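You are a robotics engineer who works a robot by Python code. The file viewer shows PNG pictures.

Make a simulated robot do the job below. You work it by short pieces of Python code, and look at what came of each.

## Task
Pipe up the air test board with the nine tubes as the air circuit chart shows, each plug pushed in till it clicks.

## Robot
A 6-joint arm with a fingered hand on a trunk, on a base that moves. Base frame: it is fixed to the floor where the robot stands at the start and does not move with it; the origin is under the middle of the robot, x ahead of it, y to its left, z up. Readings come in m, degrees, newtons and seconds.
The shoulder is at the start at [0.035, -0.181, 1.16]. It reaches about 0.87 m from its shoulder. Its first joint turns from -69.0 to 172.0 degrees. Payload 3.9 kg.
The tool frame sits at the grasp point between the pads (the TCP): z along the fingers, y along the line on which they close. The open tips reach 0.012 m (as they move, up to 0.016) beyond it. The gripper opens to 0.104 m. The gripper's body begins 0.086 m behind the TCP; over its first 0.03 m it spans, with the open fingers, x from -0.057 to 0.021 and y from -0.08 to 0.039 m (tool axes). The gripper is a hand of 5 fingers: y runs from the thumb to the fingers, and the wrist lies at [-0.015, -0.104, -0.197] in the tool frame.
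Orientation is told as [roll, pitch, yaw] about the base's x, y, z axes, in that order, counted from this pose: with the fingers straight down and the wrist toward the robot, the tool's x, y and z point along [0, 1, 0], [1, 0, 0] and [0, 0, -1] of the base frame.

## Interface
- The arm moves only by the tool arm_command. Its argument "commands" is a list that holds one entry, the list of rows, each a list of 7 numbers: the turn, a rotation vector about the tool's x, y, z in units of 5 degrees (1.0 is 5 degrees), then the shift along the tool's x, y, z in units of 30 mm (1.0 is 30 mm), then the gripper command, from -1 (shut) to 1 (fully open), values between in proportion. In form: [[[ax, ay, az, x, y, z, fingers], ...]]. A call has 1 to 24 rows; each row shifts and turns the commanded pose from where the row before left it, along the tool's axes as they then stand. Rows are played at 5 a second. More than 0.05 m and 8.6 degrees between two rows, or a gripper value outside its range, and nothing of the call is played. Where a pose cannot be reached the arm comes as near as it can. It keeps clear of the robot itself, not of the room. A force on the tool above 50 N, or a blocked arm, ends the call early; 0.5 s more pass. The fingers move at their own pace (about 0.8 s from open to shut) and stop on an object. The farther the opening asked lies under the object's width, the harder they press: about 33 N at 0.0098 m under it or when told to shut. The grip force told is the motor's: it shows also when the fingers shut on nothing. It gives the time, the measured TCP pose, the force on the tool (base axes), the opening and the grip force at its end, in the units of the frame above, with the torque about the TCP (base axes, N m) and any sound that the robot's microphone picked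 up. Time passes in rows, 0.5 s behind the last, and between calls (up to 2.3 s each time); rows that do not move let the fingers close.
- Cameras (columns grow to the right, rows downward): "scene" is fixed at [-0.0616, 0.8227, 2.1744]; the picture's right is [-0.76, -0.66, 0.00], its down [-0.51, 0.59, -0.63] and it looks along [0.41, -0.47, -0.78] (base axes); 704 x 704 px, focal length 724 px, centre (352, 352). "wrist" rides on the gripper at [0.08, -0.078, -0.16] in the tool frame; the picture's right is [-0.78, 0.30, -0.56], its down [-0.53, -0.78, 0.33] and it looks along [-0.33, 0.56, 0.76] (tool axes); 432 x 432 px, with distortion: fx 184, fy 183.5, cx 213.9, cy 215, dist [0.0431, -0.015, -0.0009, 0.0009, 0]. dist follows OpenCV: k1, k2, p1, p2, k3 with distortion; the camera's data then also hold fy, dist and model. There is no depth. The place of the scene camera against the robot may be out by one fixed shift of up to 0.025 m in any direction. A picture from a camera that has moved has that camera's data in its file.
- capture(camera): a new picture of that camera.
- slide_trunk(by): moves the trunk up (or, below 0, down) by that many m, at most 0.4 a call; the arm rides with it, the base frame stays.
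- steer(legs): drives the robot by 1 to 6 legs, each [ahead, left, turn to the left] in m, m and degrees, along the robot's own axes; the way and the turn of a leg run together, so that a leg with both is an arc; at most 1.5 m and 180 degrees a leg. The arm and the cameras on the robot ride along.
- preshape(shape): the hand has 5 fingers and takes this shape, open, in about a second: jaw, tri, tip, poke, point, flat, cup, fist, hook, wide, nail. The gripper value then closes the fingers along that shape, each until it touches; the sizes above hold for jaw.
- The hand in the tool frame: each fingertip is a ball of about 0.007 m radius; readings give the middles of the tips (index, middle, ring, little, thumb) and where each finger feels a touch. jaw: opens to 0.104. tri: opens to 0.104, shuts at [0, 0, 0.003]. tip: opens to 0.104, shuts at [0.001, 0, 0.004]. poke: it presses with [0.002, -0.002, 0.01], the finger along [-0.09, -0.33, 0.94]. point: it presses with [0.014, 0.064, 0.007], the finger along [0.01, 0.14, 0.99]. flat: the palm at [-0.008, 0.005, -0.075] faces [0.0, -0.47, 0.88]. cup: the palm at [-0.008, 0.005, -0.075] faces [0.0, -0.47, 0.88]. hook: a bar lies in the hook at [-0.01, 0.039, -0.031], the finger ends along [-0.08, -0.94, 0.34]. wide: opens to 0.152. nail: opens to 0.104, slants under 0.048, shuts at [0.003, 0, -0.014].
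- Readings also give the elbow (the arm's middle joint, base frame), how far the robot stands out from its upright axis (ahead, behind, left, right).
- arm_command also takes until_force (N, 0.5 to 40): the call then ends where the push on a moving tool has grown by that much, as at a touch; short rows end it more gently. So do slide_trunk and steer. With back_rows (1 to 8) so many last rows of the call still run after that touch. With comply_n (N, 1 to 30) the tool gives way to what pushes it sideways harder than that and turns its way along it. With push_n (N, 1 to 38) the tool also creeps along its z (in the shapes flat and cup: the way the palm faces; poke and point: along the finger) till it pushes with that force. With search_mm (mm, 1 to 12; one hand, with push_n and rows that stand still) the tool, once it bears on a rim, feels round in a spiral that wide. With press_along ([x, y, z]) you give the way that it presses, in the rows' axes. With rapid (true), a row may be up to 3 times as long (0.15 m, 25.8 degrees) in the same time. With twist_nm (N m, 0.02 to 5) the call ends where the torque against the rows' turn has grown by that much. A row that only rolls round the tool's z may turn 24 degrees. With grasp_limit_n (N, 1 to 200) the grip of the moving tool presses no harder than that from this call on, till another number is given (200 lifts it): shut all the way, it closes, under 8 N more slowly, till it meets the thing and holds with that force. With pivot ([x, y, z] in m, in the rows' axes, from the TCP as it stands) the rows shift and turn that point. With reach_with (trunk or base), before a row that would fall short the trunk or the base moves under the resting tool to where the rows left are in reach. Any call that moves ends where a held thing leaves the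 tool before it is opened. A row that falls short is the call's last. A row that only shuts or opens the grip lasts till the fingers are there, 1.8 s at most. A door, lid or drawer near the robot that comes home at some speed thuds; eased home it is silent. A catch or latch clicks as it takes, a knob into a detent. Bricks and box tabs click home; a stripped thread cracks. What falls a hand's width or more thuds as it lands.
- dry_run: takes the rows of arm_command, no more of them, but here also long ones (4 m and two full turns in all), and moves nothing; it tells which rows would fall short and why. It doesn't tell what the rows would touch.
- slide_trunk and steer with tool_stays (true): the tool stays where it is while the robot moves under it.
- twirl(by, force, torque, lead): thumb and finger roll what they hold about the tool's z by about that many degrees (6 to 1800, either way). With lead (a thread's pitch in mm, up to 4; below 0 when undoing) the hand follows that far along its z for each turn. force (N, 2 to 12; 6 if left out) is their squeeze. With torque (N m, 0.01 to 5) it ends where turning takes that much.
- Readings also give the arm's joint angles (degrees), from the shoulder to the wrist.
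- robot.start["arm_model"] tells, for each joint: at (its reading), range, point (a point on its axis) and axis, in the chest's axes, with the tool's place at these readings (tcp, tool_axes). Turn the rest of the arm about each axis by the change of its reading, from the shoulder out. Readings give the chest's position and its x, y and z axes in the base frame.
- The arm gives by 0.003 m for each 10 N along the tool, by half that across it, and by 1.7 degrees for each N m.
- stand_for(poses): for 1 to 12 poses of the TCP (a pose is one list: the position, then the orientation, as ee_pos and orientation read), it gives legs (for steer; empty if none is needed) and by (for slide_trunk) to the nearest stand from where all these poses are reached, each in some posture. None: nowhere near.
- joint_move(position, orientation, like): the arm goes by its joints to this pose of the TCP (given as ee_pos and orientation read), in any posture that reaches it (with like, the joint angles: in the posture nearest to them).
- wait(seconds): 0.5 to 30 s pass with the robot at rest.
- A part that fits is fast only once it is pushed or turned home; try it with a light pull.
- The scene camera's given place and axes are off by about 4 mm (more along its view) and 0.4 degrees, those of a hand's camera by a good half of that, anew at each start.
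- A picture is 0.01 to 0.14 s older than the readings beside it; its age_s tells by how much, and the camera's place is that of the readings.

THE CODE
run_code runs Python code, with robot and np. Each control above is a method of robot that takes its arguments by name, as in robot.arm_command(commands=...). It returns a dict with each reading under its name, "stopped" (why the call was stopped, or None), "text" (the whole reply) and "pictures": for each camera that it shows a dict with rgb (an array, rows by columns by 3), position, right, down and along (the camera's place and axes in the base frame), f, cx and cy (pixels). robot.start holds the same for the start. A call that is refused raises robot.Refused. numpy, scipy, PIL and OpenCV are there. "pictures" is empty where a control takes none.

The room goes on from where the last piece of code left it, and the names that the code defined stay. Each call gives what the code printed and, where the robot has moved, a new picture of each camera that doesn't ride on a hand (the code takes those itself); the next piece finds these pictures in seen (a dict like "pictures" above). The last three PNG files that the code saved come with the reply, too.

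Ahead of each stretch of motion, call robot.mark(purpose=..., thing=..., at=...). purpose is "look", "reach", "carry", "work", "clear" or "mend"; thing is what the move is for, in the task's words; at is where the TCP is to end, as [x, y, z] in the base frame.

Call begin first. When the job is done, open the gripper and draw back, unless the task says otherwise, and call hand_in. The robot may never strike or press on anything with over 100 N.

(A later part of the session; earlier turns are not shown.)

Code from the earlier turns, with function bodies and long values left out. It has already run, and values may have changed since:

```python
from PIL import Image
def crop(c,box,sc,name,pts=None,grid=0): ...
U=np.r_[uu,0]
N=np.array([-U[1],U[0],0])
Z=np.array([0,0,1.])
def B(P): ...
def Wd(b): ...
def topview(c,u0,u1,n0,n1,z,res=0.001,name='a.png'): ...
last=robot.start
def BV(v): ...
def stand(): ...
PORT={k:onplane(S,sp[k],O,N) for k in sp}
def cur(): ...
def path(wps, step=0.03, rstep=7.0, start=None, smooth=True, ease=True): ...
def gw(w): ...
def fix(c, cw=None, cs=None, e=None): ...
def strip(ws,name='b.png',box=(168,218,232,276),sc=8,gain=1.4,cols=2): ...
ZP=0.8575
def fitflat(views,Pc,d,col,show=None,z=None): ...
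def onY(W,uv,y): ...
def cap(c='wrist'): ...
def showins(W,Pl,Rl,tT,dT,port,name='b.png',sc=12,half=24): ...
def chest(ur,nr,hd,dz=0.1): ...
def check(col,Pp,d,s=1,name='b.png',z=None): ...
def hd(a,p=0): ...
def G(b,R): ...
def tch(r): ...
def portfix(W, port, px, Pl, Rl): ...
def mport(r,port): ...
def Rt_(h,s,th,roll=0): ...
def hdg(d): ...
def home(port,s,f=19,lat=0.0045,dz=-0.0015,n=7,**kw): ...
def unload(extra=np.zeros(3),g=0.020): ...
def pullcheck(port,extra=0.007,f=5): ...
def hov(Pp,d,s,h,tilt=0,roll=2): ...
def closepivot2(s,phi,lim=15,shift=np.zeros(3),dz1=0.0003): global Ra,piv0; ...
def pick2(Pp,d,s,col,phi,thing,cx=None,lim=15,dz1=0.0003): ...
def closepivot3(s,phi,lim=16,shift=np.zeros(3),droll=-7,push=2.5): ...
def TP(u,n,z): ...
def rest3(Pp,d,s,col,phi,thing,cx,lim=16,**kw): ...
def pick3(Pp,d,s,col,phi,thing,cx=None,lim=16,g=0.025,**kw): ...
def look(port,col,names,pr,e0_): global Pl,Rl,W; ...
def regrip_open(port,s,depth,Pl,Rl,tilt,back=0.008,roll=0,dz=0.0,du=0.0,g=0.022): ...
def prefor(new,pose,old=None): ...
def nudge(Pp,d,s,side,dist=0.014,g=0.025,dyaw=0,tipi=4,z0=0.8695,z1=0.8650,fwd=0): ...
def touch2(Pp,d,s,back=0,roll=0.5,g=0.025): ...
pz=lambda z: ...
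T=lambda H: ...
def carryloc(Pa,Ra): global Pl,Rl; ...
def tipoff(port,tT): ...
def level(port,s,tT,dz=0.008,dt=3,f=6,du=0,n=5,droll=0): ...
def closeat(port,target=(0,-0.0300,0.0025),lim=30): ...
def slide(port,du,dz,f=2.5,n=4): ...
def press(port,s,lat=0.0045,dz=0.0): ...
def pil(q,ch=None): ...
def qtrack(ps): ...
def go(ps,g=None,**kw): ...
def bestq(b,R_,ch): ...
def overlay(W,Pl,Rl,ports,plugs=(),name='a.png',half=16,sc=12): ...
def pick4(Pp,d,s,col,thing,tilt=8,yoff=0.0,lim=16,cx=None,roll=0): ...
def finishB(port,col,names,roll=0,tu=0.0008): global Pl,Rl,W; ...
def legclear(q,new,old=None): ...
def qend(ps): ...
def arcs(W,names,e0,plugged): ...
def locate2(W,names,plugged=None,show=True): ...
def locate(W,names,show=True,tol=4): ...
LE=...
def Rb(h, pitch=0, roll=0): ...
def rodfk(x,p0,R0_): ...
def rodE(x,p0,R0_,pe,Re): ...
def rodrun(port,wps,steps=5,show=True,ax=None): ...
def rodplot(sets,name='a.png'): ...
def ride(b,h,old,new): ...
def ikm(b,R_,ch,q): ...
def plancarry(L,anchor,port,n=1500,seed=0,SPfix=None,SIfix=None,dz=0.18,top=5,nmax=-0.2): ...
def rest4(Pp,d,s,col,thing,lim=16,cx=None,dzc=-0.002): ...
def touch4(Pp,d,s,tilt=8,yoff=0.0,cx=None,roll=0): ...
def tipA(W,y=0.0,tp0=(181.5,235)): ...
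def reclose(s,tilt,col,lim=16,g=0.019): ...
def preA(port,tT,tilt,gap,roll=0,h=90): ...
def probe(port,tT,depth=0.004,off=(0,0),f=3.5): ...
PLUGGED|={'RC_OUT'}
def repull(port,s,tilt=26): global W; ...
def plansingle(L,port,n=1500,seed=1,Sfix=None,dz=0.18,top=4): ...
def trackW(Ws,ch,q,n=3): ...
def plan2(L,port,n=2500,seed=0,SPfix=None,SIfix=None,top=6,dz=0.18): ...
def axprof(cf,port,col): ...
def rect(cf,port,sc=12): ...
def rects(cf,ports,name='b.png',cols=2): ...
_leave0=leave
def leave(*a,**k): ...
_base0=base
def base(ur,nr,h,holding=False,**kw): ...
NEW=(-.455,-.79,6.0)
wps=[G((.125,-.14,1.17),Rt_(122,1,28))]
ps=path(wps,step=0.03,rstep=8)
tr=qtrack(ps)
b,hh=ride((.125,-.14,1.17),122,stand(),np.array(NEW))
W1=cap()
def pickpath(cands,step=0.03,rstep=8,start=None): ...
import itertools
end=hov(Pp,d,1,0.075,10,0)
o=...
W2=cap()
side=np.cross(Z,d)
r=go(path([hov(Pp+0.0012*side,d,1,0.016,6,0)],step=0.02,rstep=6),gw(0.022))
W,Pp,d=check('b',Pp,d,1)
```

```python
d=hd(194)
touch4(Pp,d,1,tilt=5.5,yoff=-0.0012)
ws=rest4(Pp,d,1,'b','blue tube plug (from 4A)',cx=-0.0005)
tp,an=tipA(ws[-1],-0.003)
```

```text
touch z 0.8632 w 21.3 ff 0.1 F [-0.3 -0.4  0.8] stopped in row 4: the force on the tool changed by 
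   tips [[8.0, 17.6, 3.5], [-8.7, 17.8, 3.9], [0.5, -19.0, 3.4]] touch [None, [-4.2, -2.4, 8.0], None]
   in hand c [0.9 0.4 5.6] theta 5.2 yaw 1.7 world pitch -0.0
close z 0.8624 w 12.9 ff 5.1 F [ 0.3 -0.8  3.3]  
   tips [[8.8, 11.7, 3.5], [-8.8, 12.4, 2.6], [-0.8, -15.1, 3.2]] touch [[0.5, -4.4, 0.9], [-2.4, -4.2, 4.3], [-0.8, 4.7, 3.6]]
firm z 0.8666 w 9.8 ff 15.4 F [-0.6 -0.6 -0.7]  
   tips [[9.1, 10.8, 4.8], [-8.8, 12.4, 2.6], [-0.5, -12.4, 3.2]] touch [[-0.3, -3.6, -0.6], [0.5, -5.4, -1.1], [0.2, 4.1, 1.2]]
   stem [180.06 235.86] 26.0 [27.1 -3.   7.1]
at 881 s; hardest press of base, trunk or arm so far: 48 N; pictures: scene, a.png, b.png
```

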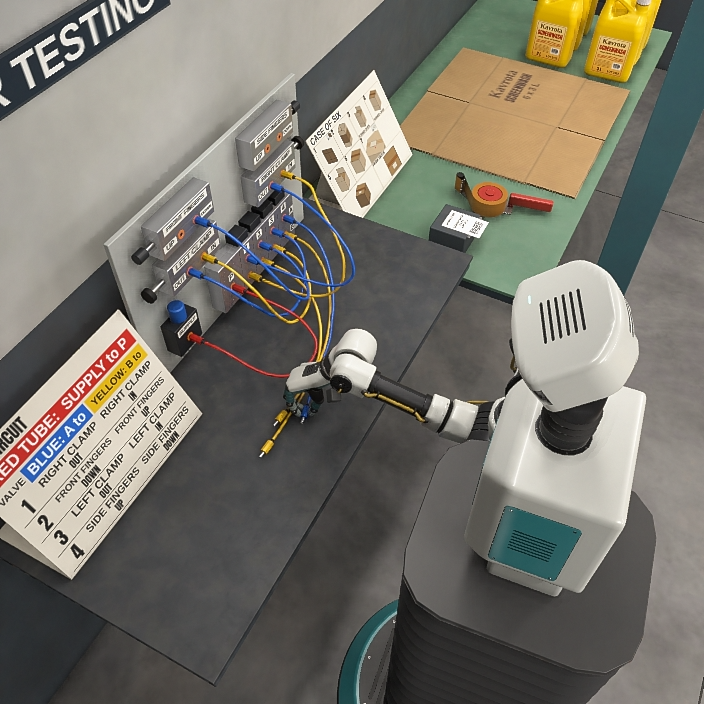

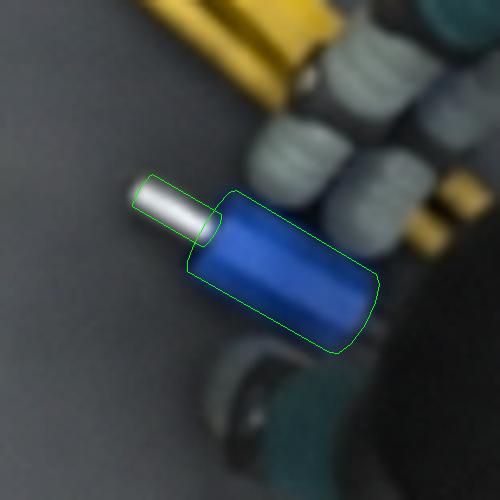

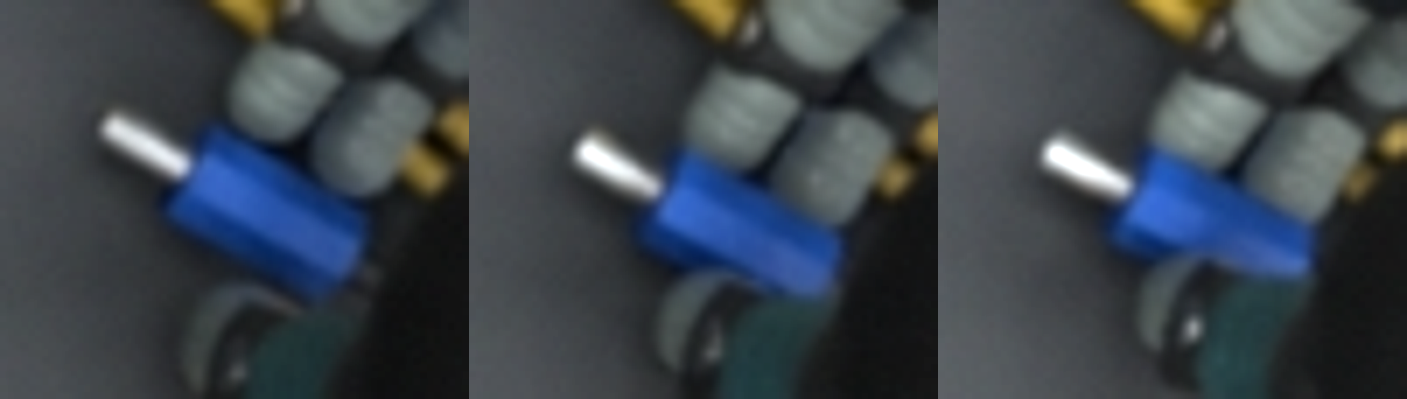

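```python
SI=(-.317,-.733,6.0);P,R=cur()
robot.mark(purpose='carry',thing='blue tube plug (from 4A) to SIDE FINGERS UP',at=(PORT['SF_UP']-0.04*N).tolist())
o=pickpath([[(P+0.03*Z+0.004*U,R),(-.205,-.305,.96,178,12),(u,n_,z,h,t)] for u,n_,z,h,t in itertools.product((-.125,),(-.312,),(1.06,),(142,150),(20,24))],step=0.02,rstep=5)
print(legclear(qend(o[4]),SI),ride(o[3][-1][:3],o[3][-1][3],stand(),np.array(SI)))
assert o[0]>=8
r=go(o[4],-1);tch(r);assert not r['stopped'] and r['grip_width']>0.007
W0=cap();tipA(W0,-0.002)
r=base(*SI,holding=True);tch(r);W=cap();tp,an=tipA(W,-0.002);Image.fromarray(W['rgb']).resize((864,864),Image.BICUBIC).save('a.png')
```

```text
(17, 0.286, 10) [(-0.205, -0.305, 0.96, 178, 12), (-0.125, -0.312, 1.06, 150, 20)] 13
(16, 0.325, 8) [(-0.205, -0.305, 0.96, 178, 12), (-0.125, -0.312, 1.06, 142, 20)] 14
(16, 0.292, 10) [(-0.205, -0.305, 0.96, 178, 12), (-0.125, -0.312, 1.06, 142, 24)] 15
[0.286, 0.255, 0.224, 0.196, 0.171] ((np.float64(0.008), np.float64(-0.256), 1.06), np.float64(150.267733578088))
t 884.4 B [-0.1245 -0.3108  1.0636] o [20.1, 0.0, -15.8] F(u,n,z) [ 0.  -0.4  0. ] w 0.0101 ff 15.7 q [ -7  58 127  32 -72  75] | stop: None {'touch': [[0.0084, 0.0077, 0.005], [-0.0084, 0.0069, 0.0013], None, None, [0.0, -0.0085, 0.0035]], "joints allow a turn about the tool's z of": [40.0, 0.0], 'hardest press of base, trunk or arm so far': '48 N', 'stops so far': 2}
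   tips [[9.1, 10.8, 4.8], [-8.8, 12.4, 2.6], [-0.1, -12.9, 2.5]] touch [[-0.7, -3.1, 0.2], [0.4, -5.5, -1.3], [0.1, 4.4, 1.0]]
   stem [180.22 235.4 ] 27.3 [26.9 -2.   8.2]
t 886.4 B [ 0.0103 -0.2562  1.063 ] o [20.1, 0.1, -15.5] F(u,n,z) [-0.1  0.6  0.2] w 0.0102 ff 16.1 q [ -7  58 127  32 -72  75] | stop: None {'touch': [[0.0078, 0.0069, 0.002], [-0.0092, 0.0068, 0.0015], None, None, [-0.0002, -0.0085, 0.0045]], 'hardest press of base, trunk or arm so far': '48 N', 'stops so far': 2}
stand [-0.323  -0.7349  6.0323]
   tips [[8.3, 10.7, 4.3], [-8.8, 10.9, 3.1], [0.5, -13.4, 2.2]] touch [[-0.5, -3.8, -2.3], [-0.4, -4.1, -1.6], [-0.7, 4.9, 2.3]]
   stem [180.77 234.46] 31.0 [27.5 -2.   5.6]
at 887 s; hardest press of base, trunk or arm so far: 48 N; pictures: scene, a.png
```

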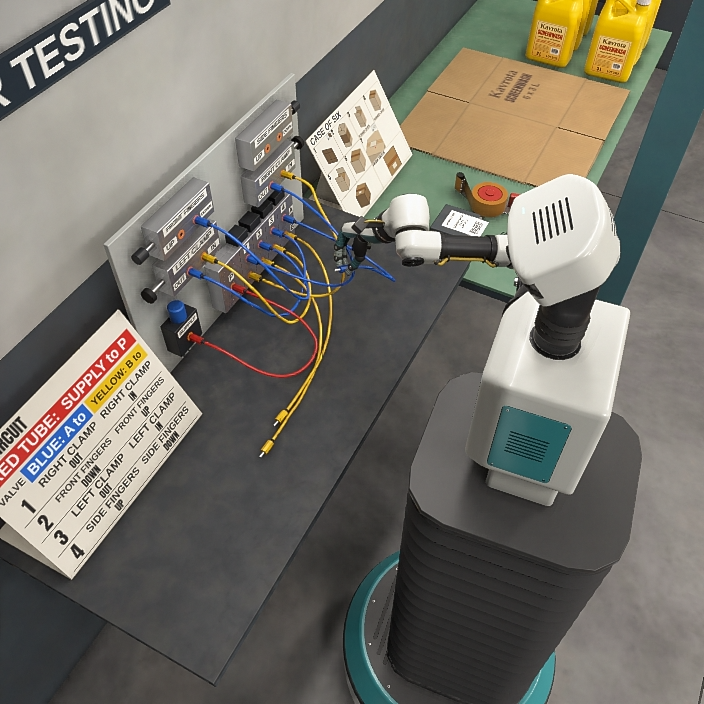

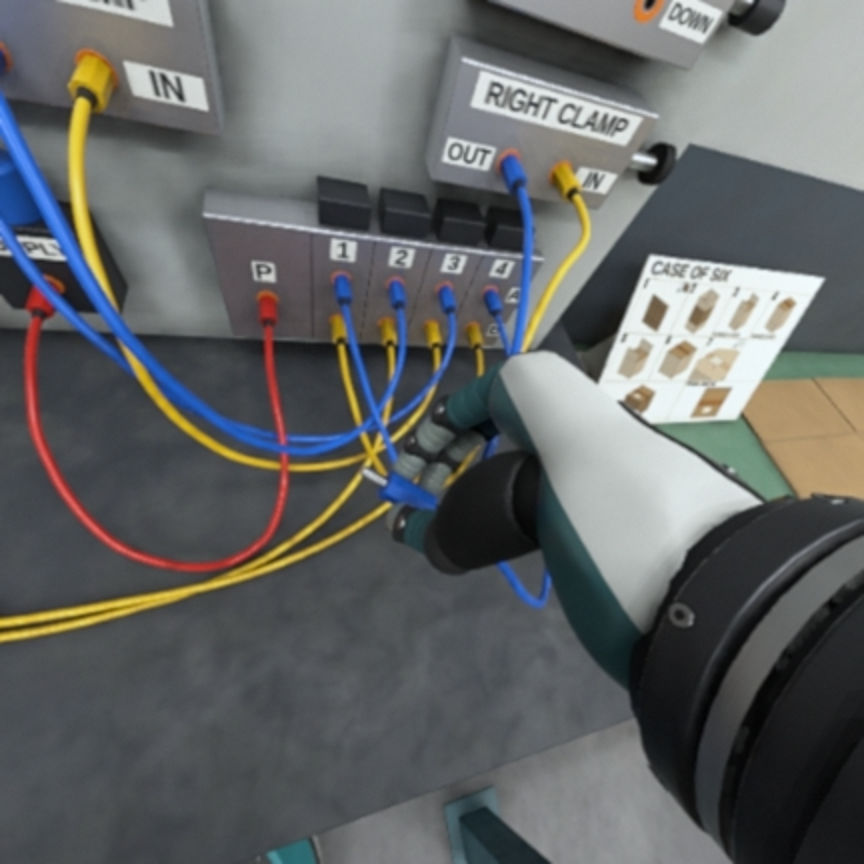

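```python
tT=onY(W,(179.8,235.0),-0.002);print(tT)
o=pickpath([[(u1,-.215,z1,h1,t1),(.115,-.135,1.185,h2,t2),preA('SF_UP',tT,22,0.035,0,92),preA('SF_UP',tT,21,0.013,0,89)] for u1,z1,h1,t1,h2,t2 in itertools.product((.06,.08),(1.125,),(130,138),(24,30),(108,115),(26,))],step=0.022,rstep=5)
assert o[0]>=8
r=go(o[4],-1);tch(r);W=cap();tp,an=tipA(W,-0.002)
Pl,Rl=locate(W,['SF_UP','SF_DOWN'],tol=8);print(tipoff('SF_UP',tT))
dT=(tT-np.array([0,-.0005,.004]))/np.linalg.norm(tT-np.array([0,-.0005,.004]))
showins(W,Pl,Rl,tT,dT,'SF_UP');overlay(W,Pl,Rl,['SF_UP','SF_DOWN','RC_OUT','RC_IN'],['RC_OUT','RC_IN'],half=20,sc=8)
```

```text
[ 0.0275 -0.002   0.0079]
(17, 0.171, 11) [(0.06, -0.215, 1.125, 130, 24), (0.115, -0.135, 1.185, 115, 26)] 17
(17, 0.163, 11) [(0.08, -0.215, 1.125, 130, 24), (0.115, -0.135, 1.185, 115, 26)] 17
(16, 0.164, 11) [(0.06, -0.215, 1.125, 138, 24), (0.115, -0.135, 1.185, 115, 26)] 17
t 892.2 B [ 0.1243 -0.0406  1.2074] o [21.0, -0.3, -77.3] F(u,n,z) [-0.  -0.1  0.2] w 0.0102 ff 15.8 q [ 70  17  44 -28 -89  83] | stop: None {'touch': [[0.0086, 0.0062, 0.0025], [-0.0092, 0.0051, 0.0023], None, None, [0.0004, -0.009, 0.0034]], "joints allow a turn about the tool's z of": [20.0, -140.0], 'hardest press of base, trunk or arm so far': '48 N', 'stops so far': 2}
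   tips [[8.3, 10.7, 4.3], [-8.5, 11.1, 2.6], [0.5, -13.4, 2.2]] touch [[0.3, -4.5, -1.8], [-0.7, -6.0, -0.3], [-0.1, 4.4, 1.2]]
   stem [182.07 234.43] 30.6 [26.7 -2.   4.1]
SF_UP ([1.55, 3.21], np.float64(1.55)); SF_DOWN ([1.69, 2.16], np.float64(1.3)); 
loc-read [ 0.0006  0.0013 -0.0001] rms px 0.36
[ -2.2 -10.8   0.7]
at 893 s; hardest press of base, trunk or arm so far: 48 N; pictures: scene, b.png, a.png
```

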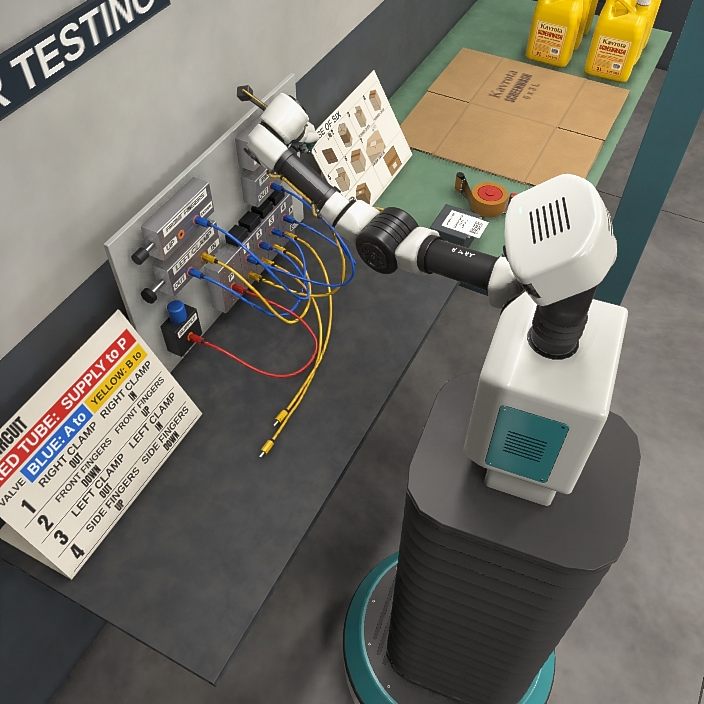

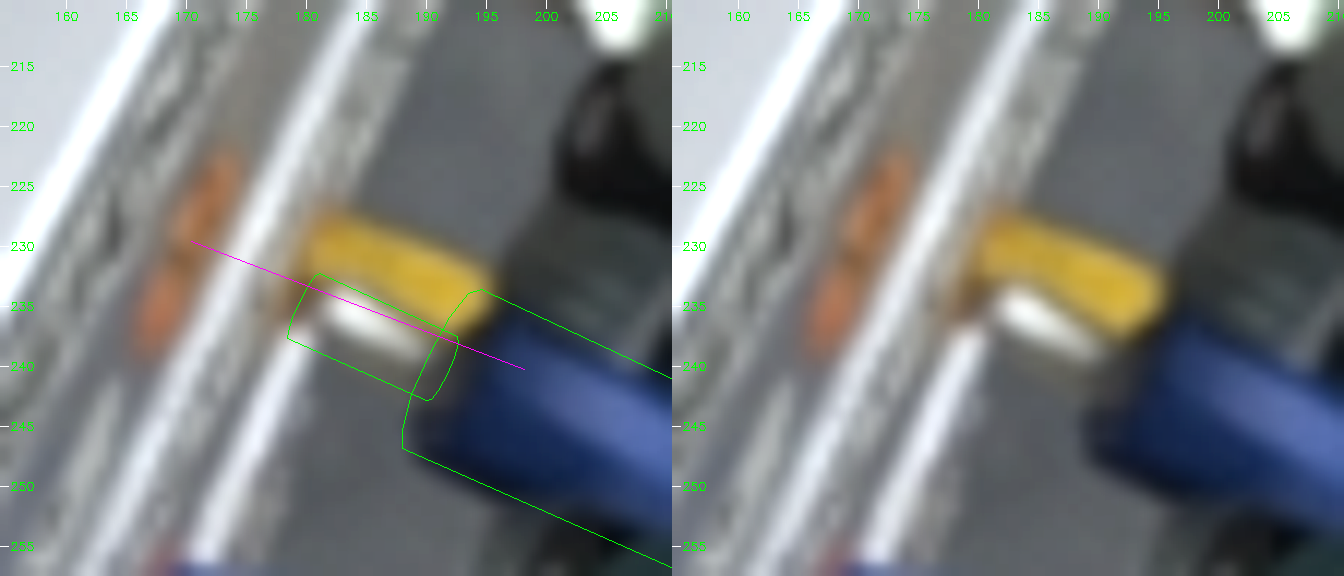

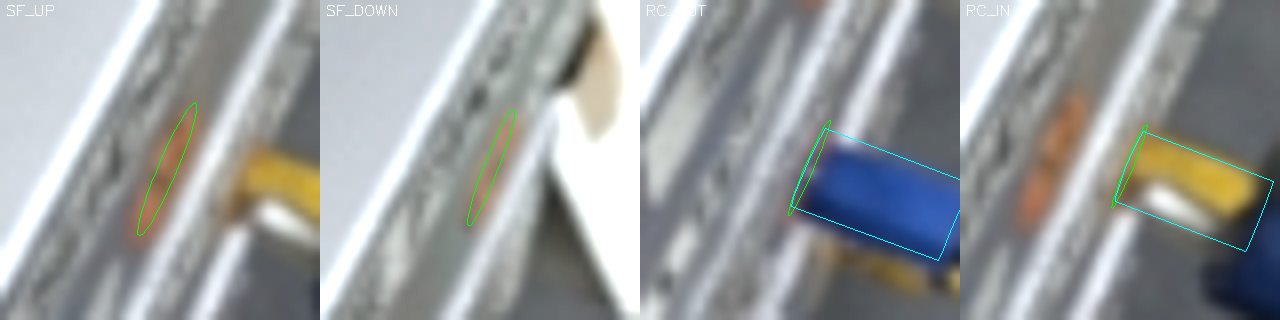

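```python
Pl=portfix(W,'SF_UP',(170.1,230.7),Pl,Rl)
tT=onY(W,(180.8,234.8),-0.0018);print(tT,tipoff('SF_UP',tT))
robot.mark(purpose='work',thing='blue tube plug into SIDE FINGERS UP',at=(PORT['SF_UP']-0.022*N).tolist())
r=probe('SF_UP',tT,0.004,(0,0.0))
W=cap();dT=(tT-np.array([0,-.0005,.004]))/np.linalg.norm(tT-np.array([0,-.0005,.004]))
showins(W,Pl,Rl,tT,dT,'SF_UP')
```

```text
[ 0.027  -0.0018  0.0067] [ -0.9 -11.6   2.1]
probe z 1.2042 w 10.2 ff 15.9 F [-0.4 -2.6 -1.1] stopped in row 6: the force on the tool changed by 
   tips [[8.3, 10.7, 4.3], [-8.7, 10.7, 3.3], [-1.4, -13.4, 3.3]] touch [[-0.3, -5.0, -1.8], [-0.6, -4.0, -1.8], [1.5, 4.4, -1.1]]
   tip-port [ 1.   2.1 -1.2]
   tcp-port [  0.7 -26.9  -4.8] M_port [ 0.02 -0.01 -0.  ] o [20.8, -0.2, -77.3] t 895.2 heard None
at 895 s; hardest press of base, trunk or arm so far: 48 N; pictures: scene, b.png
```

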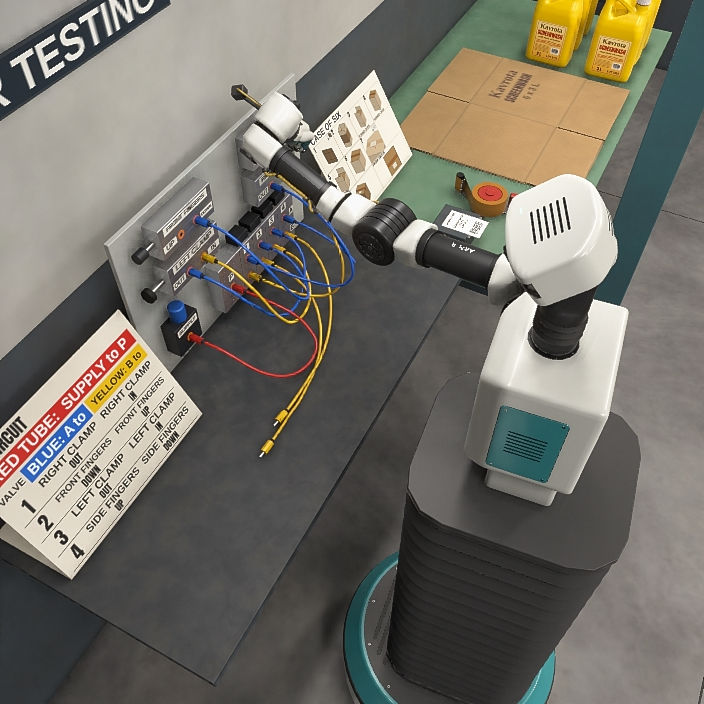

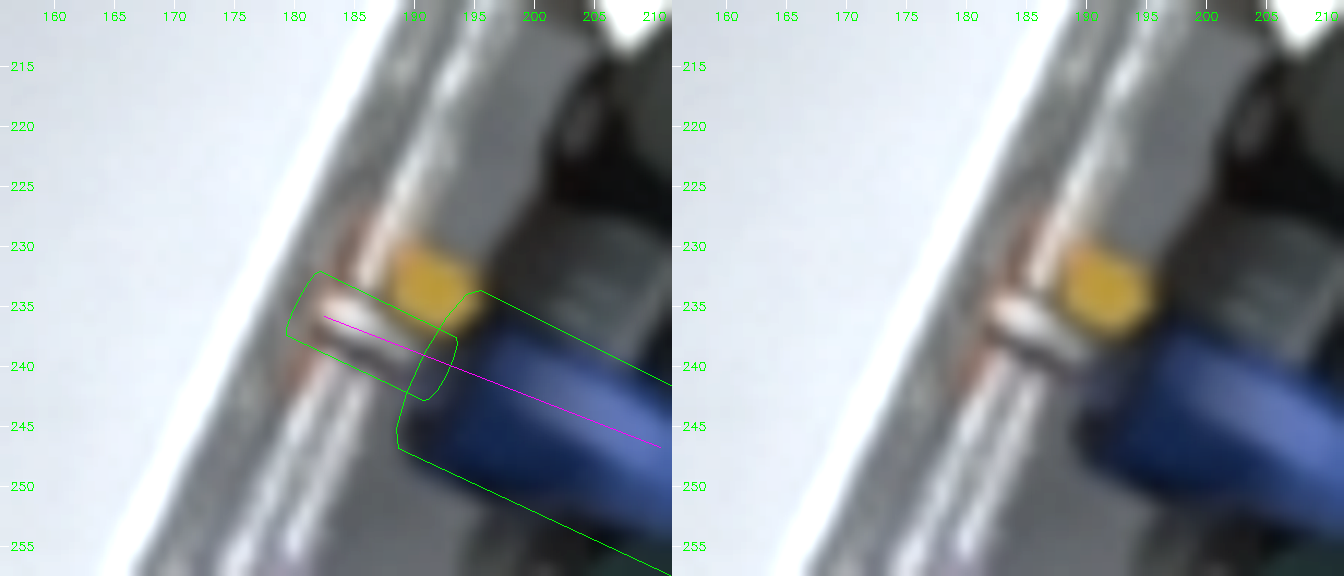

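```python
r=level('SF_UP',1,None,0.009,3,7,n=8,du=-0.0005);print(tipoff('SF_UP',tT));W1=cap()
r=level('SF_UP',1,None,0.0015,2,9,n=6);print(tipoff('SF_UP',tT))
W=cap();print(BV(Pl-PORT['SF_UP'])*1000)
strip([W1,W])
```

```text
level z 1.2115 w 10.1 ff 15.6 F [ 0.5 -4.6 -3.7]  
   tips [[8.3, 10.7, 4.3], [-8.7, 10.7, 3.3], [-1.5, -12.8, 3.0]] touch [[-0.4, -4.8, -0.7], [0.2, -3.0, -0.4], [0.3, 5.0, -0.5]]
   tcp-port [ -0.4 -25.8   2.5] M_port [-0.    0.02  0.06] o [23.1, 0.2, -77.4] t 897.0 heard None
[-0.   3.   7.2]
level z 1.2155 w 9.9 ff 16.1 F [-0.6 -6.2 -1. ]  
   tips [[7.7, 10.2, 3.3], [-8.7, 10.7, 3.3], [-0.5, -13.3, 3.4]] touch [[0.1, -4.2, 2.8], [0.6, -3.6, -1.7], [0.8, 4.9, -0.1]]
   tcp-port [ -0.8 -22.1   6.5] M_port [0.03 0.06 0.01] o [25.8, 0.2, -77.1] t 899.1 heard None
[-0.6  6.5 12.5]
[  0.8395 -20.7531   6.8259]
at 899 s; hardest press of base, trunk or arm so far: 48 N; pictures: scene, b.png
```

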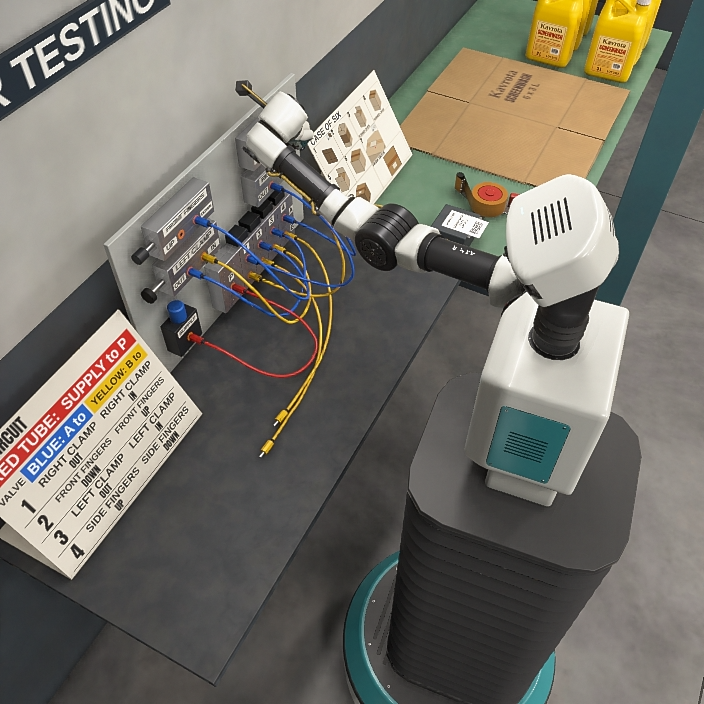

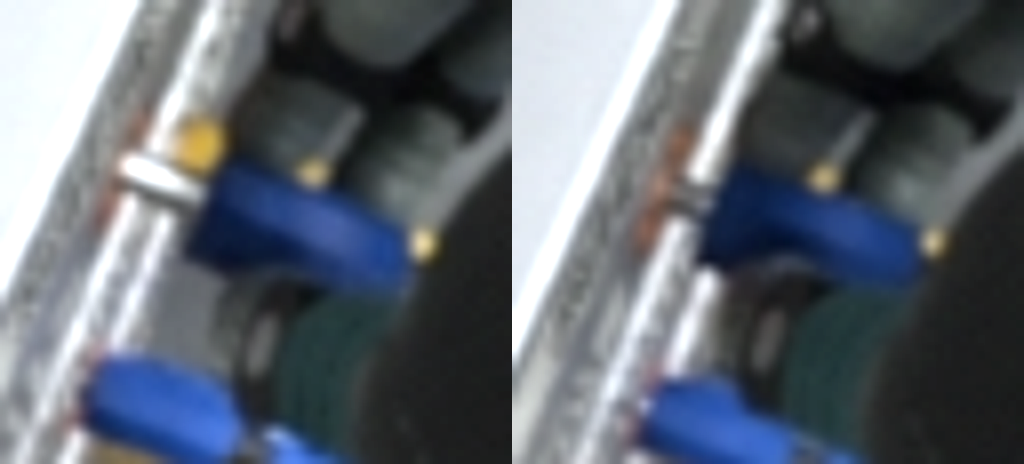

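```python
r=regrip_open('SF_UP',1,0.007,Pl,Rl,26,back=0.0062)
W=cap();Pl,Rl=locate(W,['SF_UP','SF_DOWN'],tol=8);print(BV(Pl-PORT['SF_UP'])*1000)
tT_=Rl.T@(PORT['SF_UP']+0.007*N-Pl);showins(W,Pl,Rl,tT_,Rl.T@N,'SF_UP',half=32,sc=9)
```

```text
regrip z 1.2119 w 21.2 ff 0.1 F [ 0.1 -0.3  0.4]  
   tips [[7.6, 18.3, 4.8], [-9.3, 18.1, 4.3], [-0.2, -19.7, 3.5]] touch [None, None, None]
   tcp-port [ -0.9 -30.8   2.9] M_port [-0.02 -0.02 -0.01] o [26.1, -0.3, -76.5] t 900.8 heard None
SF_UP ([0.66, 1.92], np.float64(1.14)); SF_DOWN ([0.98, 1.16], np.float64(1.47)); 
loc-read [0.0008 0.0015 0.0002] rms px 0.26
[ -0.1212 -29.3268   3.0412]
at 901 s; hardest press of base, trunk or arm so far: 48 N; pictures: scene, b.png
```

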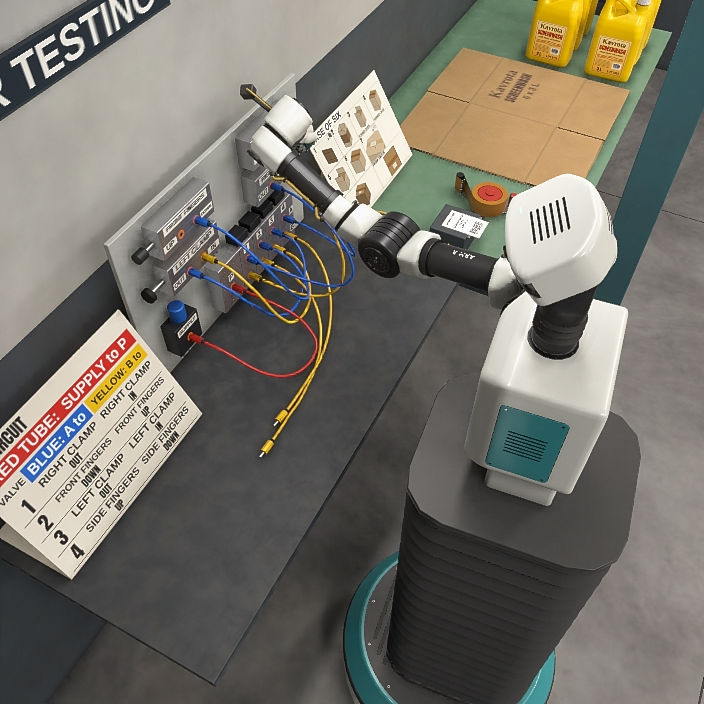

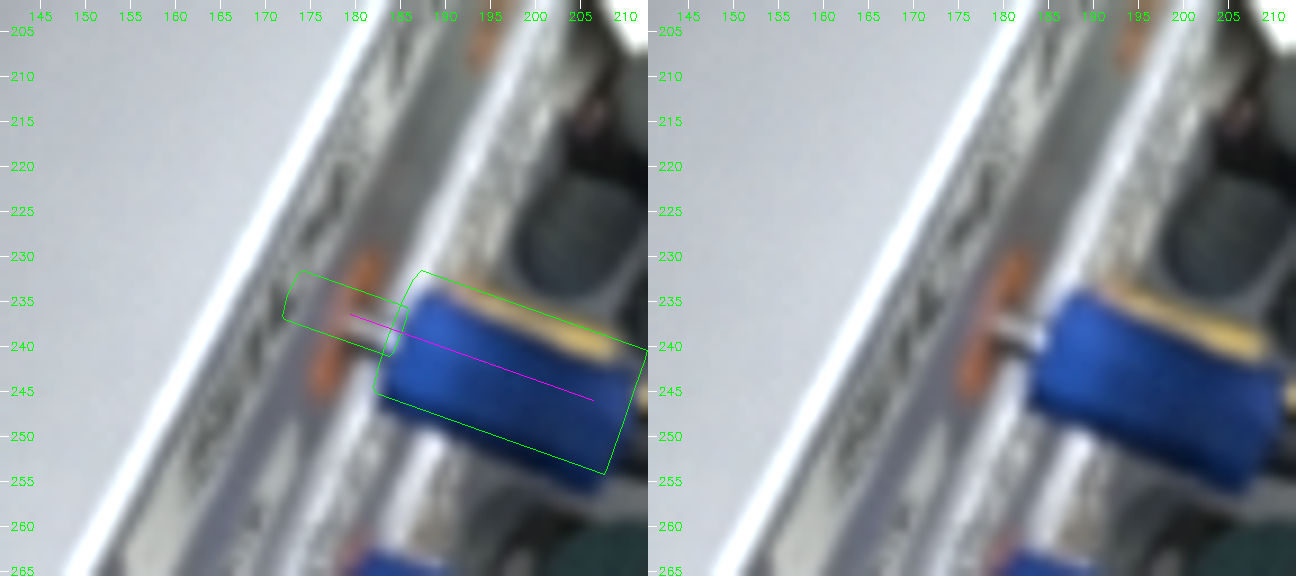

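```python
Pl=portfix(W,'SF_UP',(178.9,237.8),Pl,Rl)
r=closeat('SF_UP',(0,-0.0285,0.0028))
W1=cap()
r=press('SF_UP',1,dz=-0.001)
W2=cap();strip([W1,W2],box=(168,218,232,276))
```

```text
close z 1.2098 w 10.6 ff 30.1 F [-1.1  0.9  0. ]  
   tips [[8.4, 11.2, 4.0], [-8.6, 11.4, 2.8], [0.4, -11.6, 3.3]] touch [[0.1, -2.9, -1.8], [-0.5, -4.8, -1.5], [0.0, 4.1, 0.1]]
   tcp-port [ -1.7 -30.6   0.8] M_port [-0.03  0.01 -0.08] o [26.1, -0.2, -76.5] t 901.9 heard None
home z 1.2052 w 2.2 ff 29.6 F [  1.2 -20.9  -3.8]  
   tips [[9.2, 12.0, 4.8], [-9.6, -0.4, -1.0], [-2.0, -4.2, -0.3]] touch [[1.7, -1.6, -2.9], [3.9, 2.6, -0.1], [-0.3, 2.3, -3.4]]
   tcp-port [ -2.6 -27.4  -3.8] M_port [ 0.07 -0.05 -0.17] o [25.3, -0.1, -77.4] t 904.2 heard None
   du,dz -5.0 -2.2
square z 1.2006 w 0.7 ff 29.6 F [  8.4 -17.9  -5.6]  
   tips [[10.2, 9.9, 3.9], [-8.9, -0.1, -0.4], [-0.9, -1.7, -1.1]] touch [[1.0, 0.3, -7.3], [3.3, 11.9, -12.2], [-1.8, 0.1, -1.2]]
   tcp-port [ -4.5 -22.3  -8.4] M_port [ 0.08  0.05 -0.02] o [25.2, 0.0, -77.8] t 906.0 heard None
at 906 s; hardest press of base, trunk or arm so far: 48 N; pictures: scene, b.png
```

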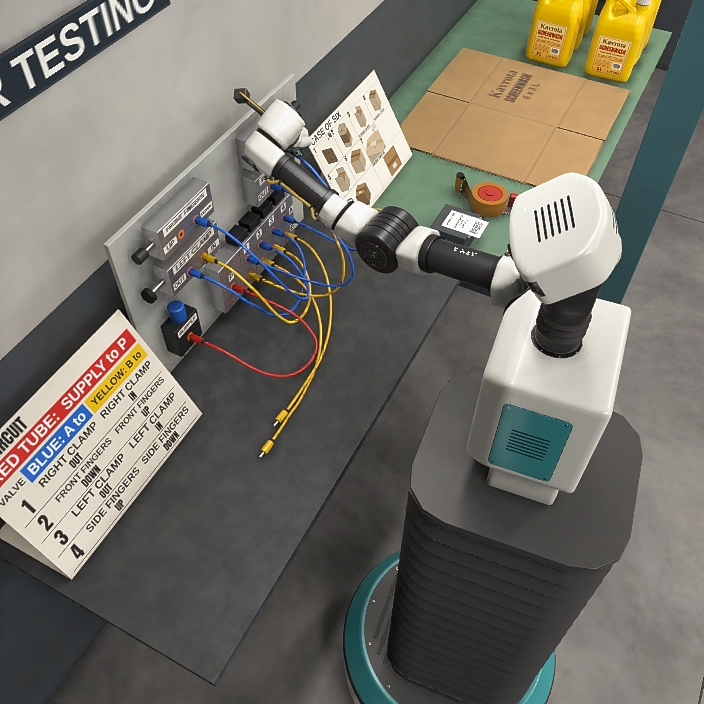

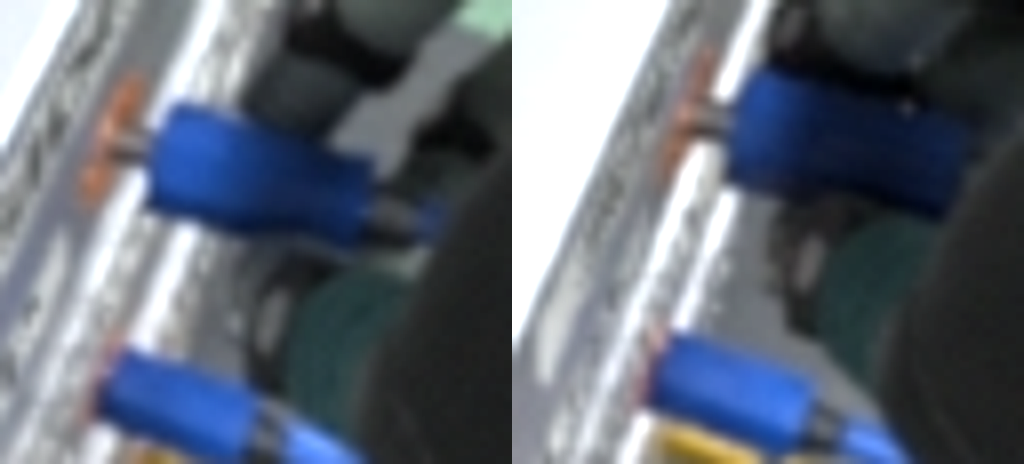

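```python
robot.mark(purpose='mend',thing='blue tube plug at SIDE FINGERS UP',at=(PORT['SF_UP']-0.028*N).tolist())
r=unload(g=0.026);mport(r,'SF_UP')
P,R=cur();R_=Rt_(90,1,26);Pt=PORT['SF_UP']-0.0012*U-0.0305*N+0.0035*Z
r=go(path([(Pt,R_)],step=0.006,rstep=5,ease=False),gw(0.024));mport(r,'SF_UP');tch(r)
W=cap();Pl,Rl=locate(W,['SF_UP','SF_DOWN'],tol=8);print(BV(Pl-PORT['SF_UP'])*1000)
tT_=Rl.T@(PORT['SF_UP']+0.007*N-Pl);showins(W,Pl,Rl,tT_,Rl.T@N,'SF_UP',half=32,sc=9)
```

```text
open z 1.2069 w 24.6 ff 0.2 F [ 0.5 -0.2  0. ]  
   tips [[9.4, 22.4, 3.1], [-8.4, 20.1, 4.1], [-0.3, -23.6, 2.8]] touch [None, None, None]
   tcp-port [ -6.7 -20.4  -2.1] M_port [-0.03 -0.03  0.02] o [26.1, -0.4, -76.3] t 907.3 heard None
t 908.8 B [ 0.1252 -0.0322  1.2107] o [26.2, 0.0, -76.3] F(u,n,z) [ 0.5 -0.1  0.3] w 0.0237 ff 0.1 q [ 67  18  48 -26 -86  85] | stop: None {"joints allow a turn about the tool's z of": [20.0, -140.0], 'hardest press of base, trunk or arm so far': '48 N', 'stops so far': 2}
   tcp-port [ -0.4 -32.2   1.7] M_port [-0.01  0.04  0.04] o [26.2, 0.0, -76.3] t 908.8 heard None
   tips [[8.5, 18.8, 3.0], [-7.9, 18.9, 4.0], [0.0, -19.3, 3.1]] touch [None, None, None]
SF_UP ([2.01, 1.82], np.float64(1.15)); SF_DOWN ([2.14, 1.35], np.float64(1.51)); 
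loc-read [0.0015 0.002  0.0004] rms px 0.16
[  1.0989 -30.1823   2.0278]
at 909 s; hardest press of base, trunk or arm so far: 48 N; pictures: scene, b.png
```

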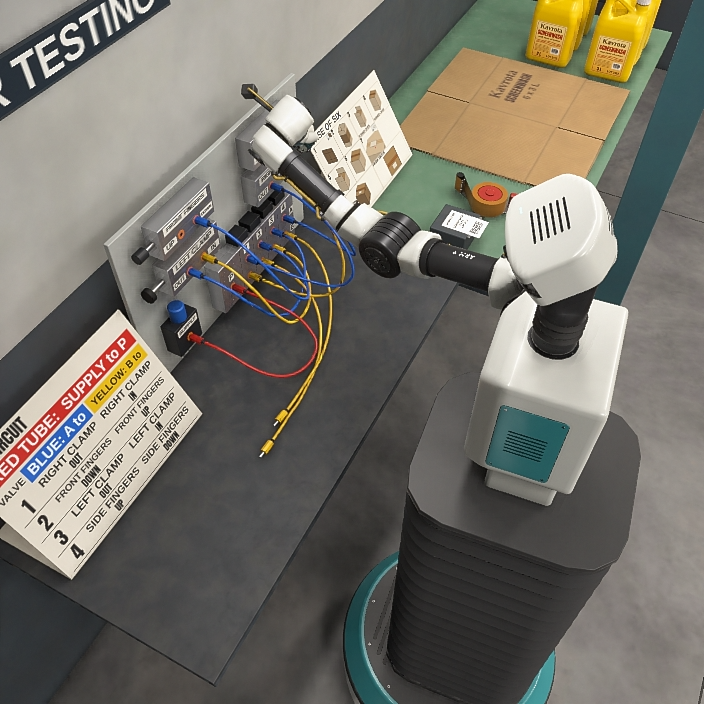

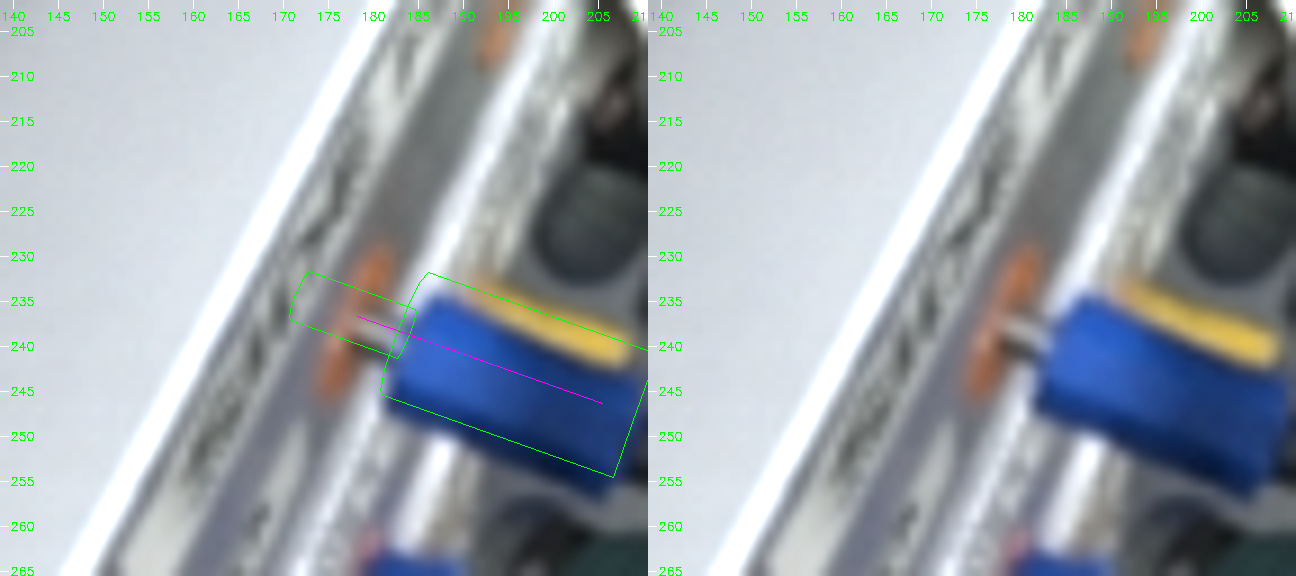

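```python
Pl,Rl=cur()
r=closeat('SF_UP',(-0.0017,-0.0304,0.0042))
W1=cap()
r=home('SF_UP',1,f=24,lat=0.0045,dz=0.0,n=8)
W2=cap();strip([W1,W2],box=(168,218,232,276))
```

```text
close z 1.2145 w 6.7 ff 30.2 F [ 0.2 -2.3  0.4]  
   tips [[11.4, 11.0, 3.9], [-9.7, 9.0, 2.6], [2.4, -11.3, 2.3]] touch [[-1.3, -4.2, 1.1], [2.0, -2.0, 1.6], [-1.1, 3.8, 1.1]]
   tcp-port [  0.7 -30.9   5.5] M_port [ 0.01  0.04 -0.07] o [26.1, -0.1, -76.5] t 910.4 heard None
home z 1.2158 w 7.1 ff 29.8 F [  1.1 -18.    0.6]  snap
   tips [[1.3, 11.9, 3.9], [-11.1, 9.0, 2.9], [1.2, -10.9, 1.8]] touch [[-0.3, -2.8, 1.6], [2.2, -1.5, 1.1], [-1.8, 3.8, 1.7]]
   tcp-port [ -2.6 -24.6   6.8] M_port [0.06 0.03 0.03] o [25.6, -0.1, -76.8] t 912.9 heard snap
at 913 s; hardest press of base, trunk or arm so far: 48 N; pictures: scene, b.png
```

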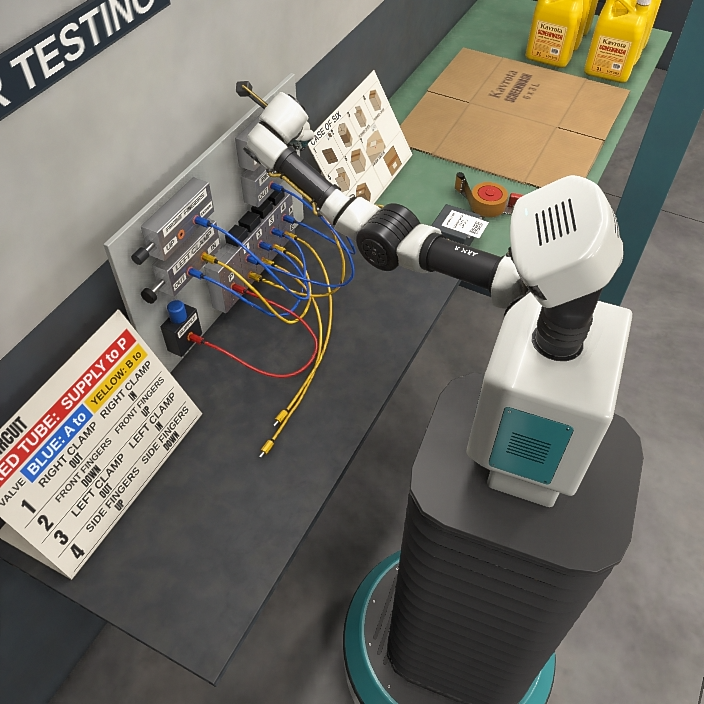

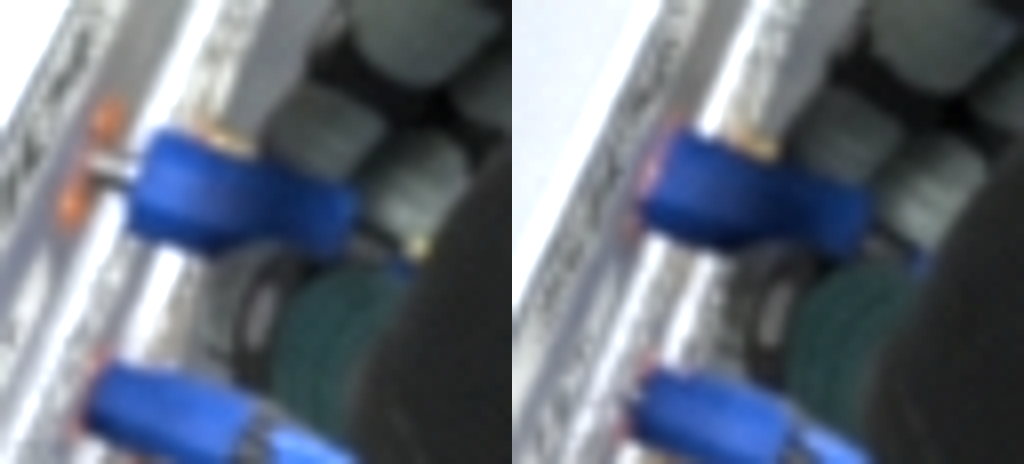

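```python
robot.mark(purpose='work',thing='blue tube plug at SIDE FINGERS UP: light pull',at=(PORT['SF_UP']-0.027*N).tolist())
r=pullcheck('SF_UP',extra=0.006)
W3=cap();strip([W2,W3],box=(168,218,232,276))
PLUGGED.add('SF_UP');LE.pop('b2',None)
S=fix(cap('scene'));topview(S,-0.42,0.10,-0.34,-0.12,ZP,res=0.0004)
```

```text
pull z 1.2133 w 6.5 ff 29.8 F [1.9 3.5 2.8]  
   tips [[1.6, 12.7, 3.7], [-11.1, 9.0, 2.9], [3.0, -9.9, 1.7]] touch [[-0.2, -2.9, 1.7], [2.6, -2.1, 1.3], [-0.7, 3.8, 3.1]]
   tcp-port [ -3.8 -27.5   4.3] M_port [-0.01 -0.    0.08] o [26.5, -0.1, -76.2] t 913.9 heard None
at 914 s; hardest press of base, trunk or arm so far: 48 N; pictures: scene, b.png, a.png
```

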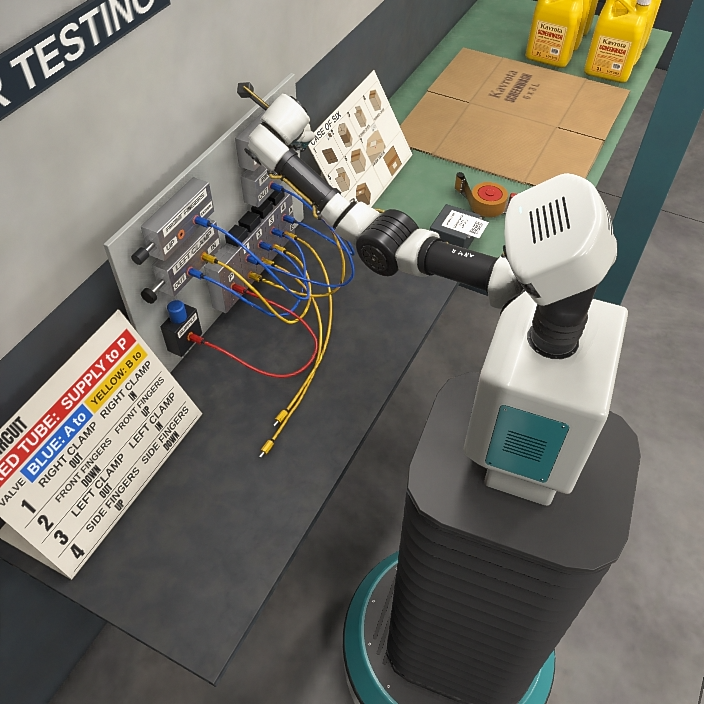

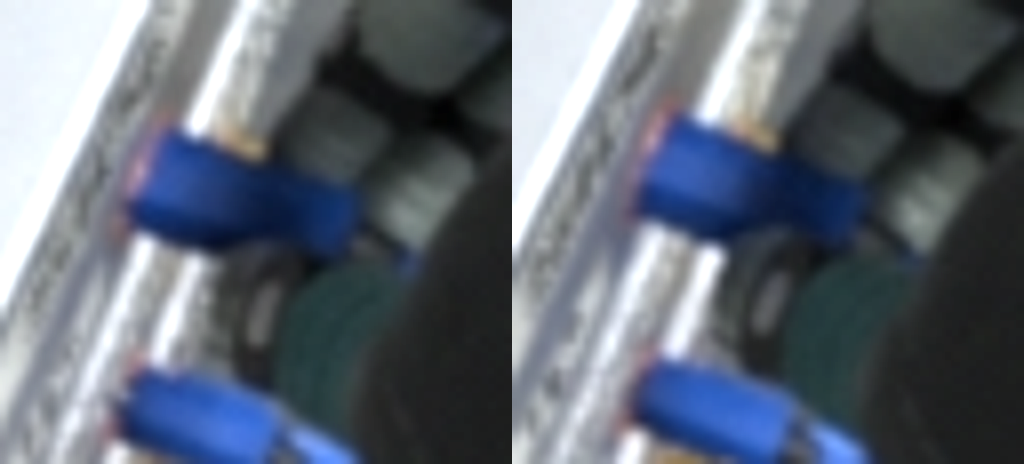

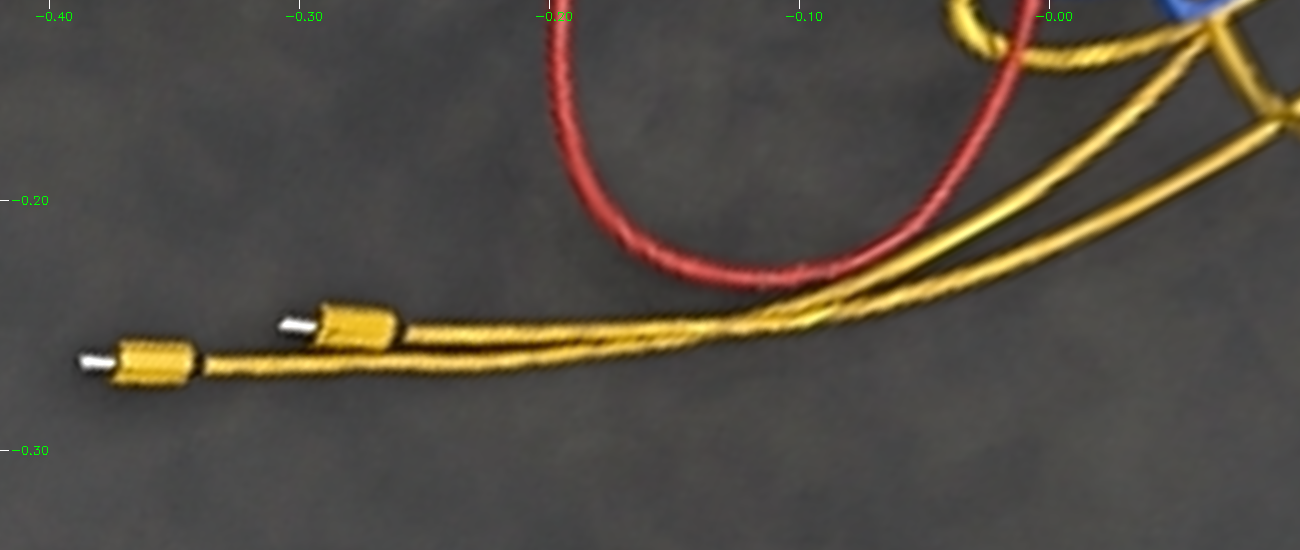

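```python
g=plan2((-.278,-.238,176),'SF_DOWN',n=2600,seed=2,top=8)
```

```text
-2.47 SP [-0.506 -0.774  8.904] SI [-0.252 -0.726  1.808] pre [ -0.227  -0.259   1.079 144.979  18.892] post [  0.089  -0.249   1.079 137.882  18.892] mid [  0.12   -0.151   1.155 106.139  31.036] m 12.6
-2.02 SP [-0.311 -0.815 28.135] SI [-0.209 -0.735  4.391] pre [ -0.25   -0.255   1.039 156.948  23.133] post [  0.072  -0.247   1.039 133.205  23.133] mid [  0.143  -0.156   1.167 121.228  25.957] m 11.0
-1.96 SP [-0.532 -0.777  6.068] SI [-0.221 -0.729  2.265] pre [ -0.221  -0.274   1.051 142.387  20.21 ] post [  0.123  -0.247   1.051 138.583  20.21 ] mid [  0.139  -0.177   1.167 116.853  33.553] m 12.3
-1.76 SP [-0.483 -0.825 15.513] SI [-0.221 -0.729  2.265] pre [ -0.259  -0.278   1.051 151.832  20.21 ] post [  0.123  -0.247   1.051 138.583  20.21 ] mid [  0.139  -0.177   1.167 116.853  33.553] m 12.3
-1.75 SP [-0.42  -0.785 12.007] SI [-0.226 -0.743  4.324] pre [ -0.221  -0.256   1.073 138.743  22.731] post [  0.042  -0.245   1.073 131.06   22.731] mid [  0.154  -0.173   1.186 121.216  29.532] m 10.1
-1.74 SP [-0.435 -0.826 19.365] SI [-0.19  -0.752  7.501] pre [ -0.225  -0.29    1.042 137.067  19.821] post [  0.126  -0.271   1.042 125.202  19.821] mid [  0.174  -0.171   1.151 123.132  24.164] m 11.1
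-1.66 SP [-0.425 -0.814 11.77 ] SI [-0.228 -0.731  3.73 ] pre [ -0.204  -0.316   1.034 136.053  21.561] post [  0.06   -0.269   1.034 128.013  21.561] mid [  0.154  -0.163   1.183 126.962  32.718] m 13.3
-1.65 SP [-0.468 -0.801 11.134] SI [-0.283 -0.737  7.382] pre [ -0.184  -0.313   1.036 128.91   28.141] post [  0.031  -0.269   1.036 125.158  28.141] mid [  0.129  -0.158   1.154 114.412  28.764] m 10.1
at 914 s; hardest press of base, trunk or arm so far: 48 N; pictures: none, as the robot has not moved
```

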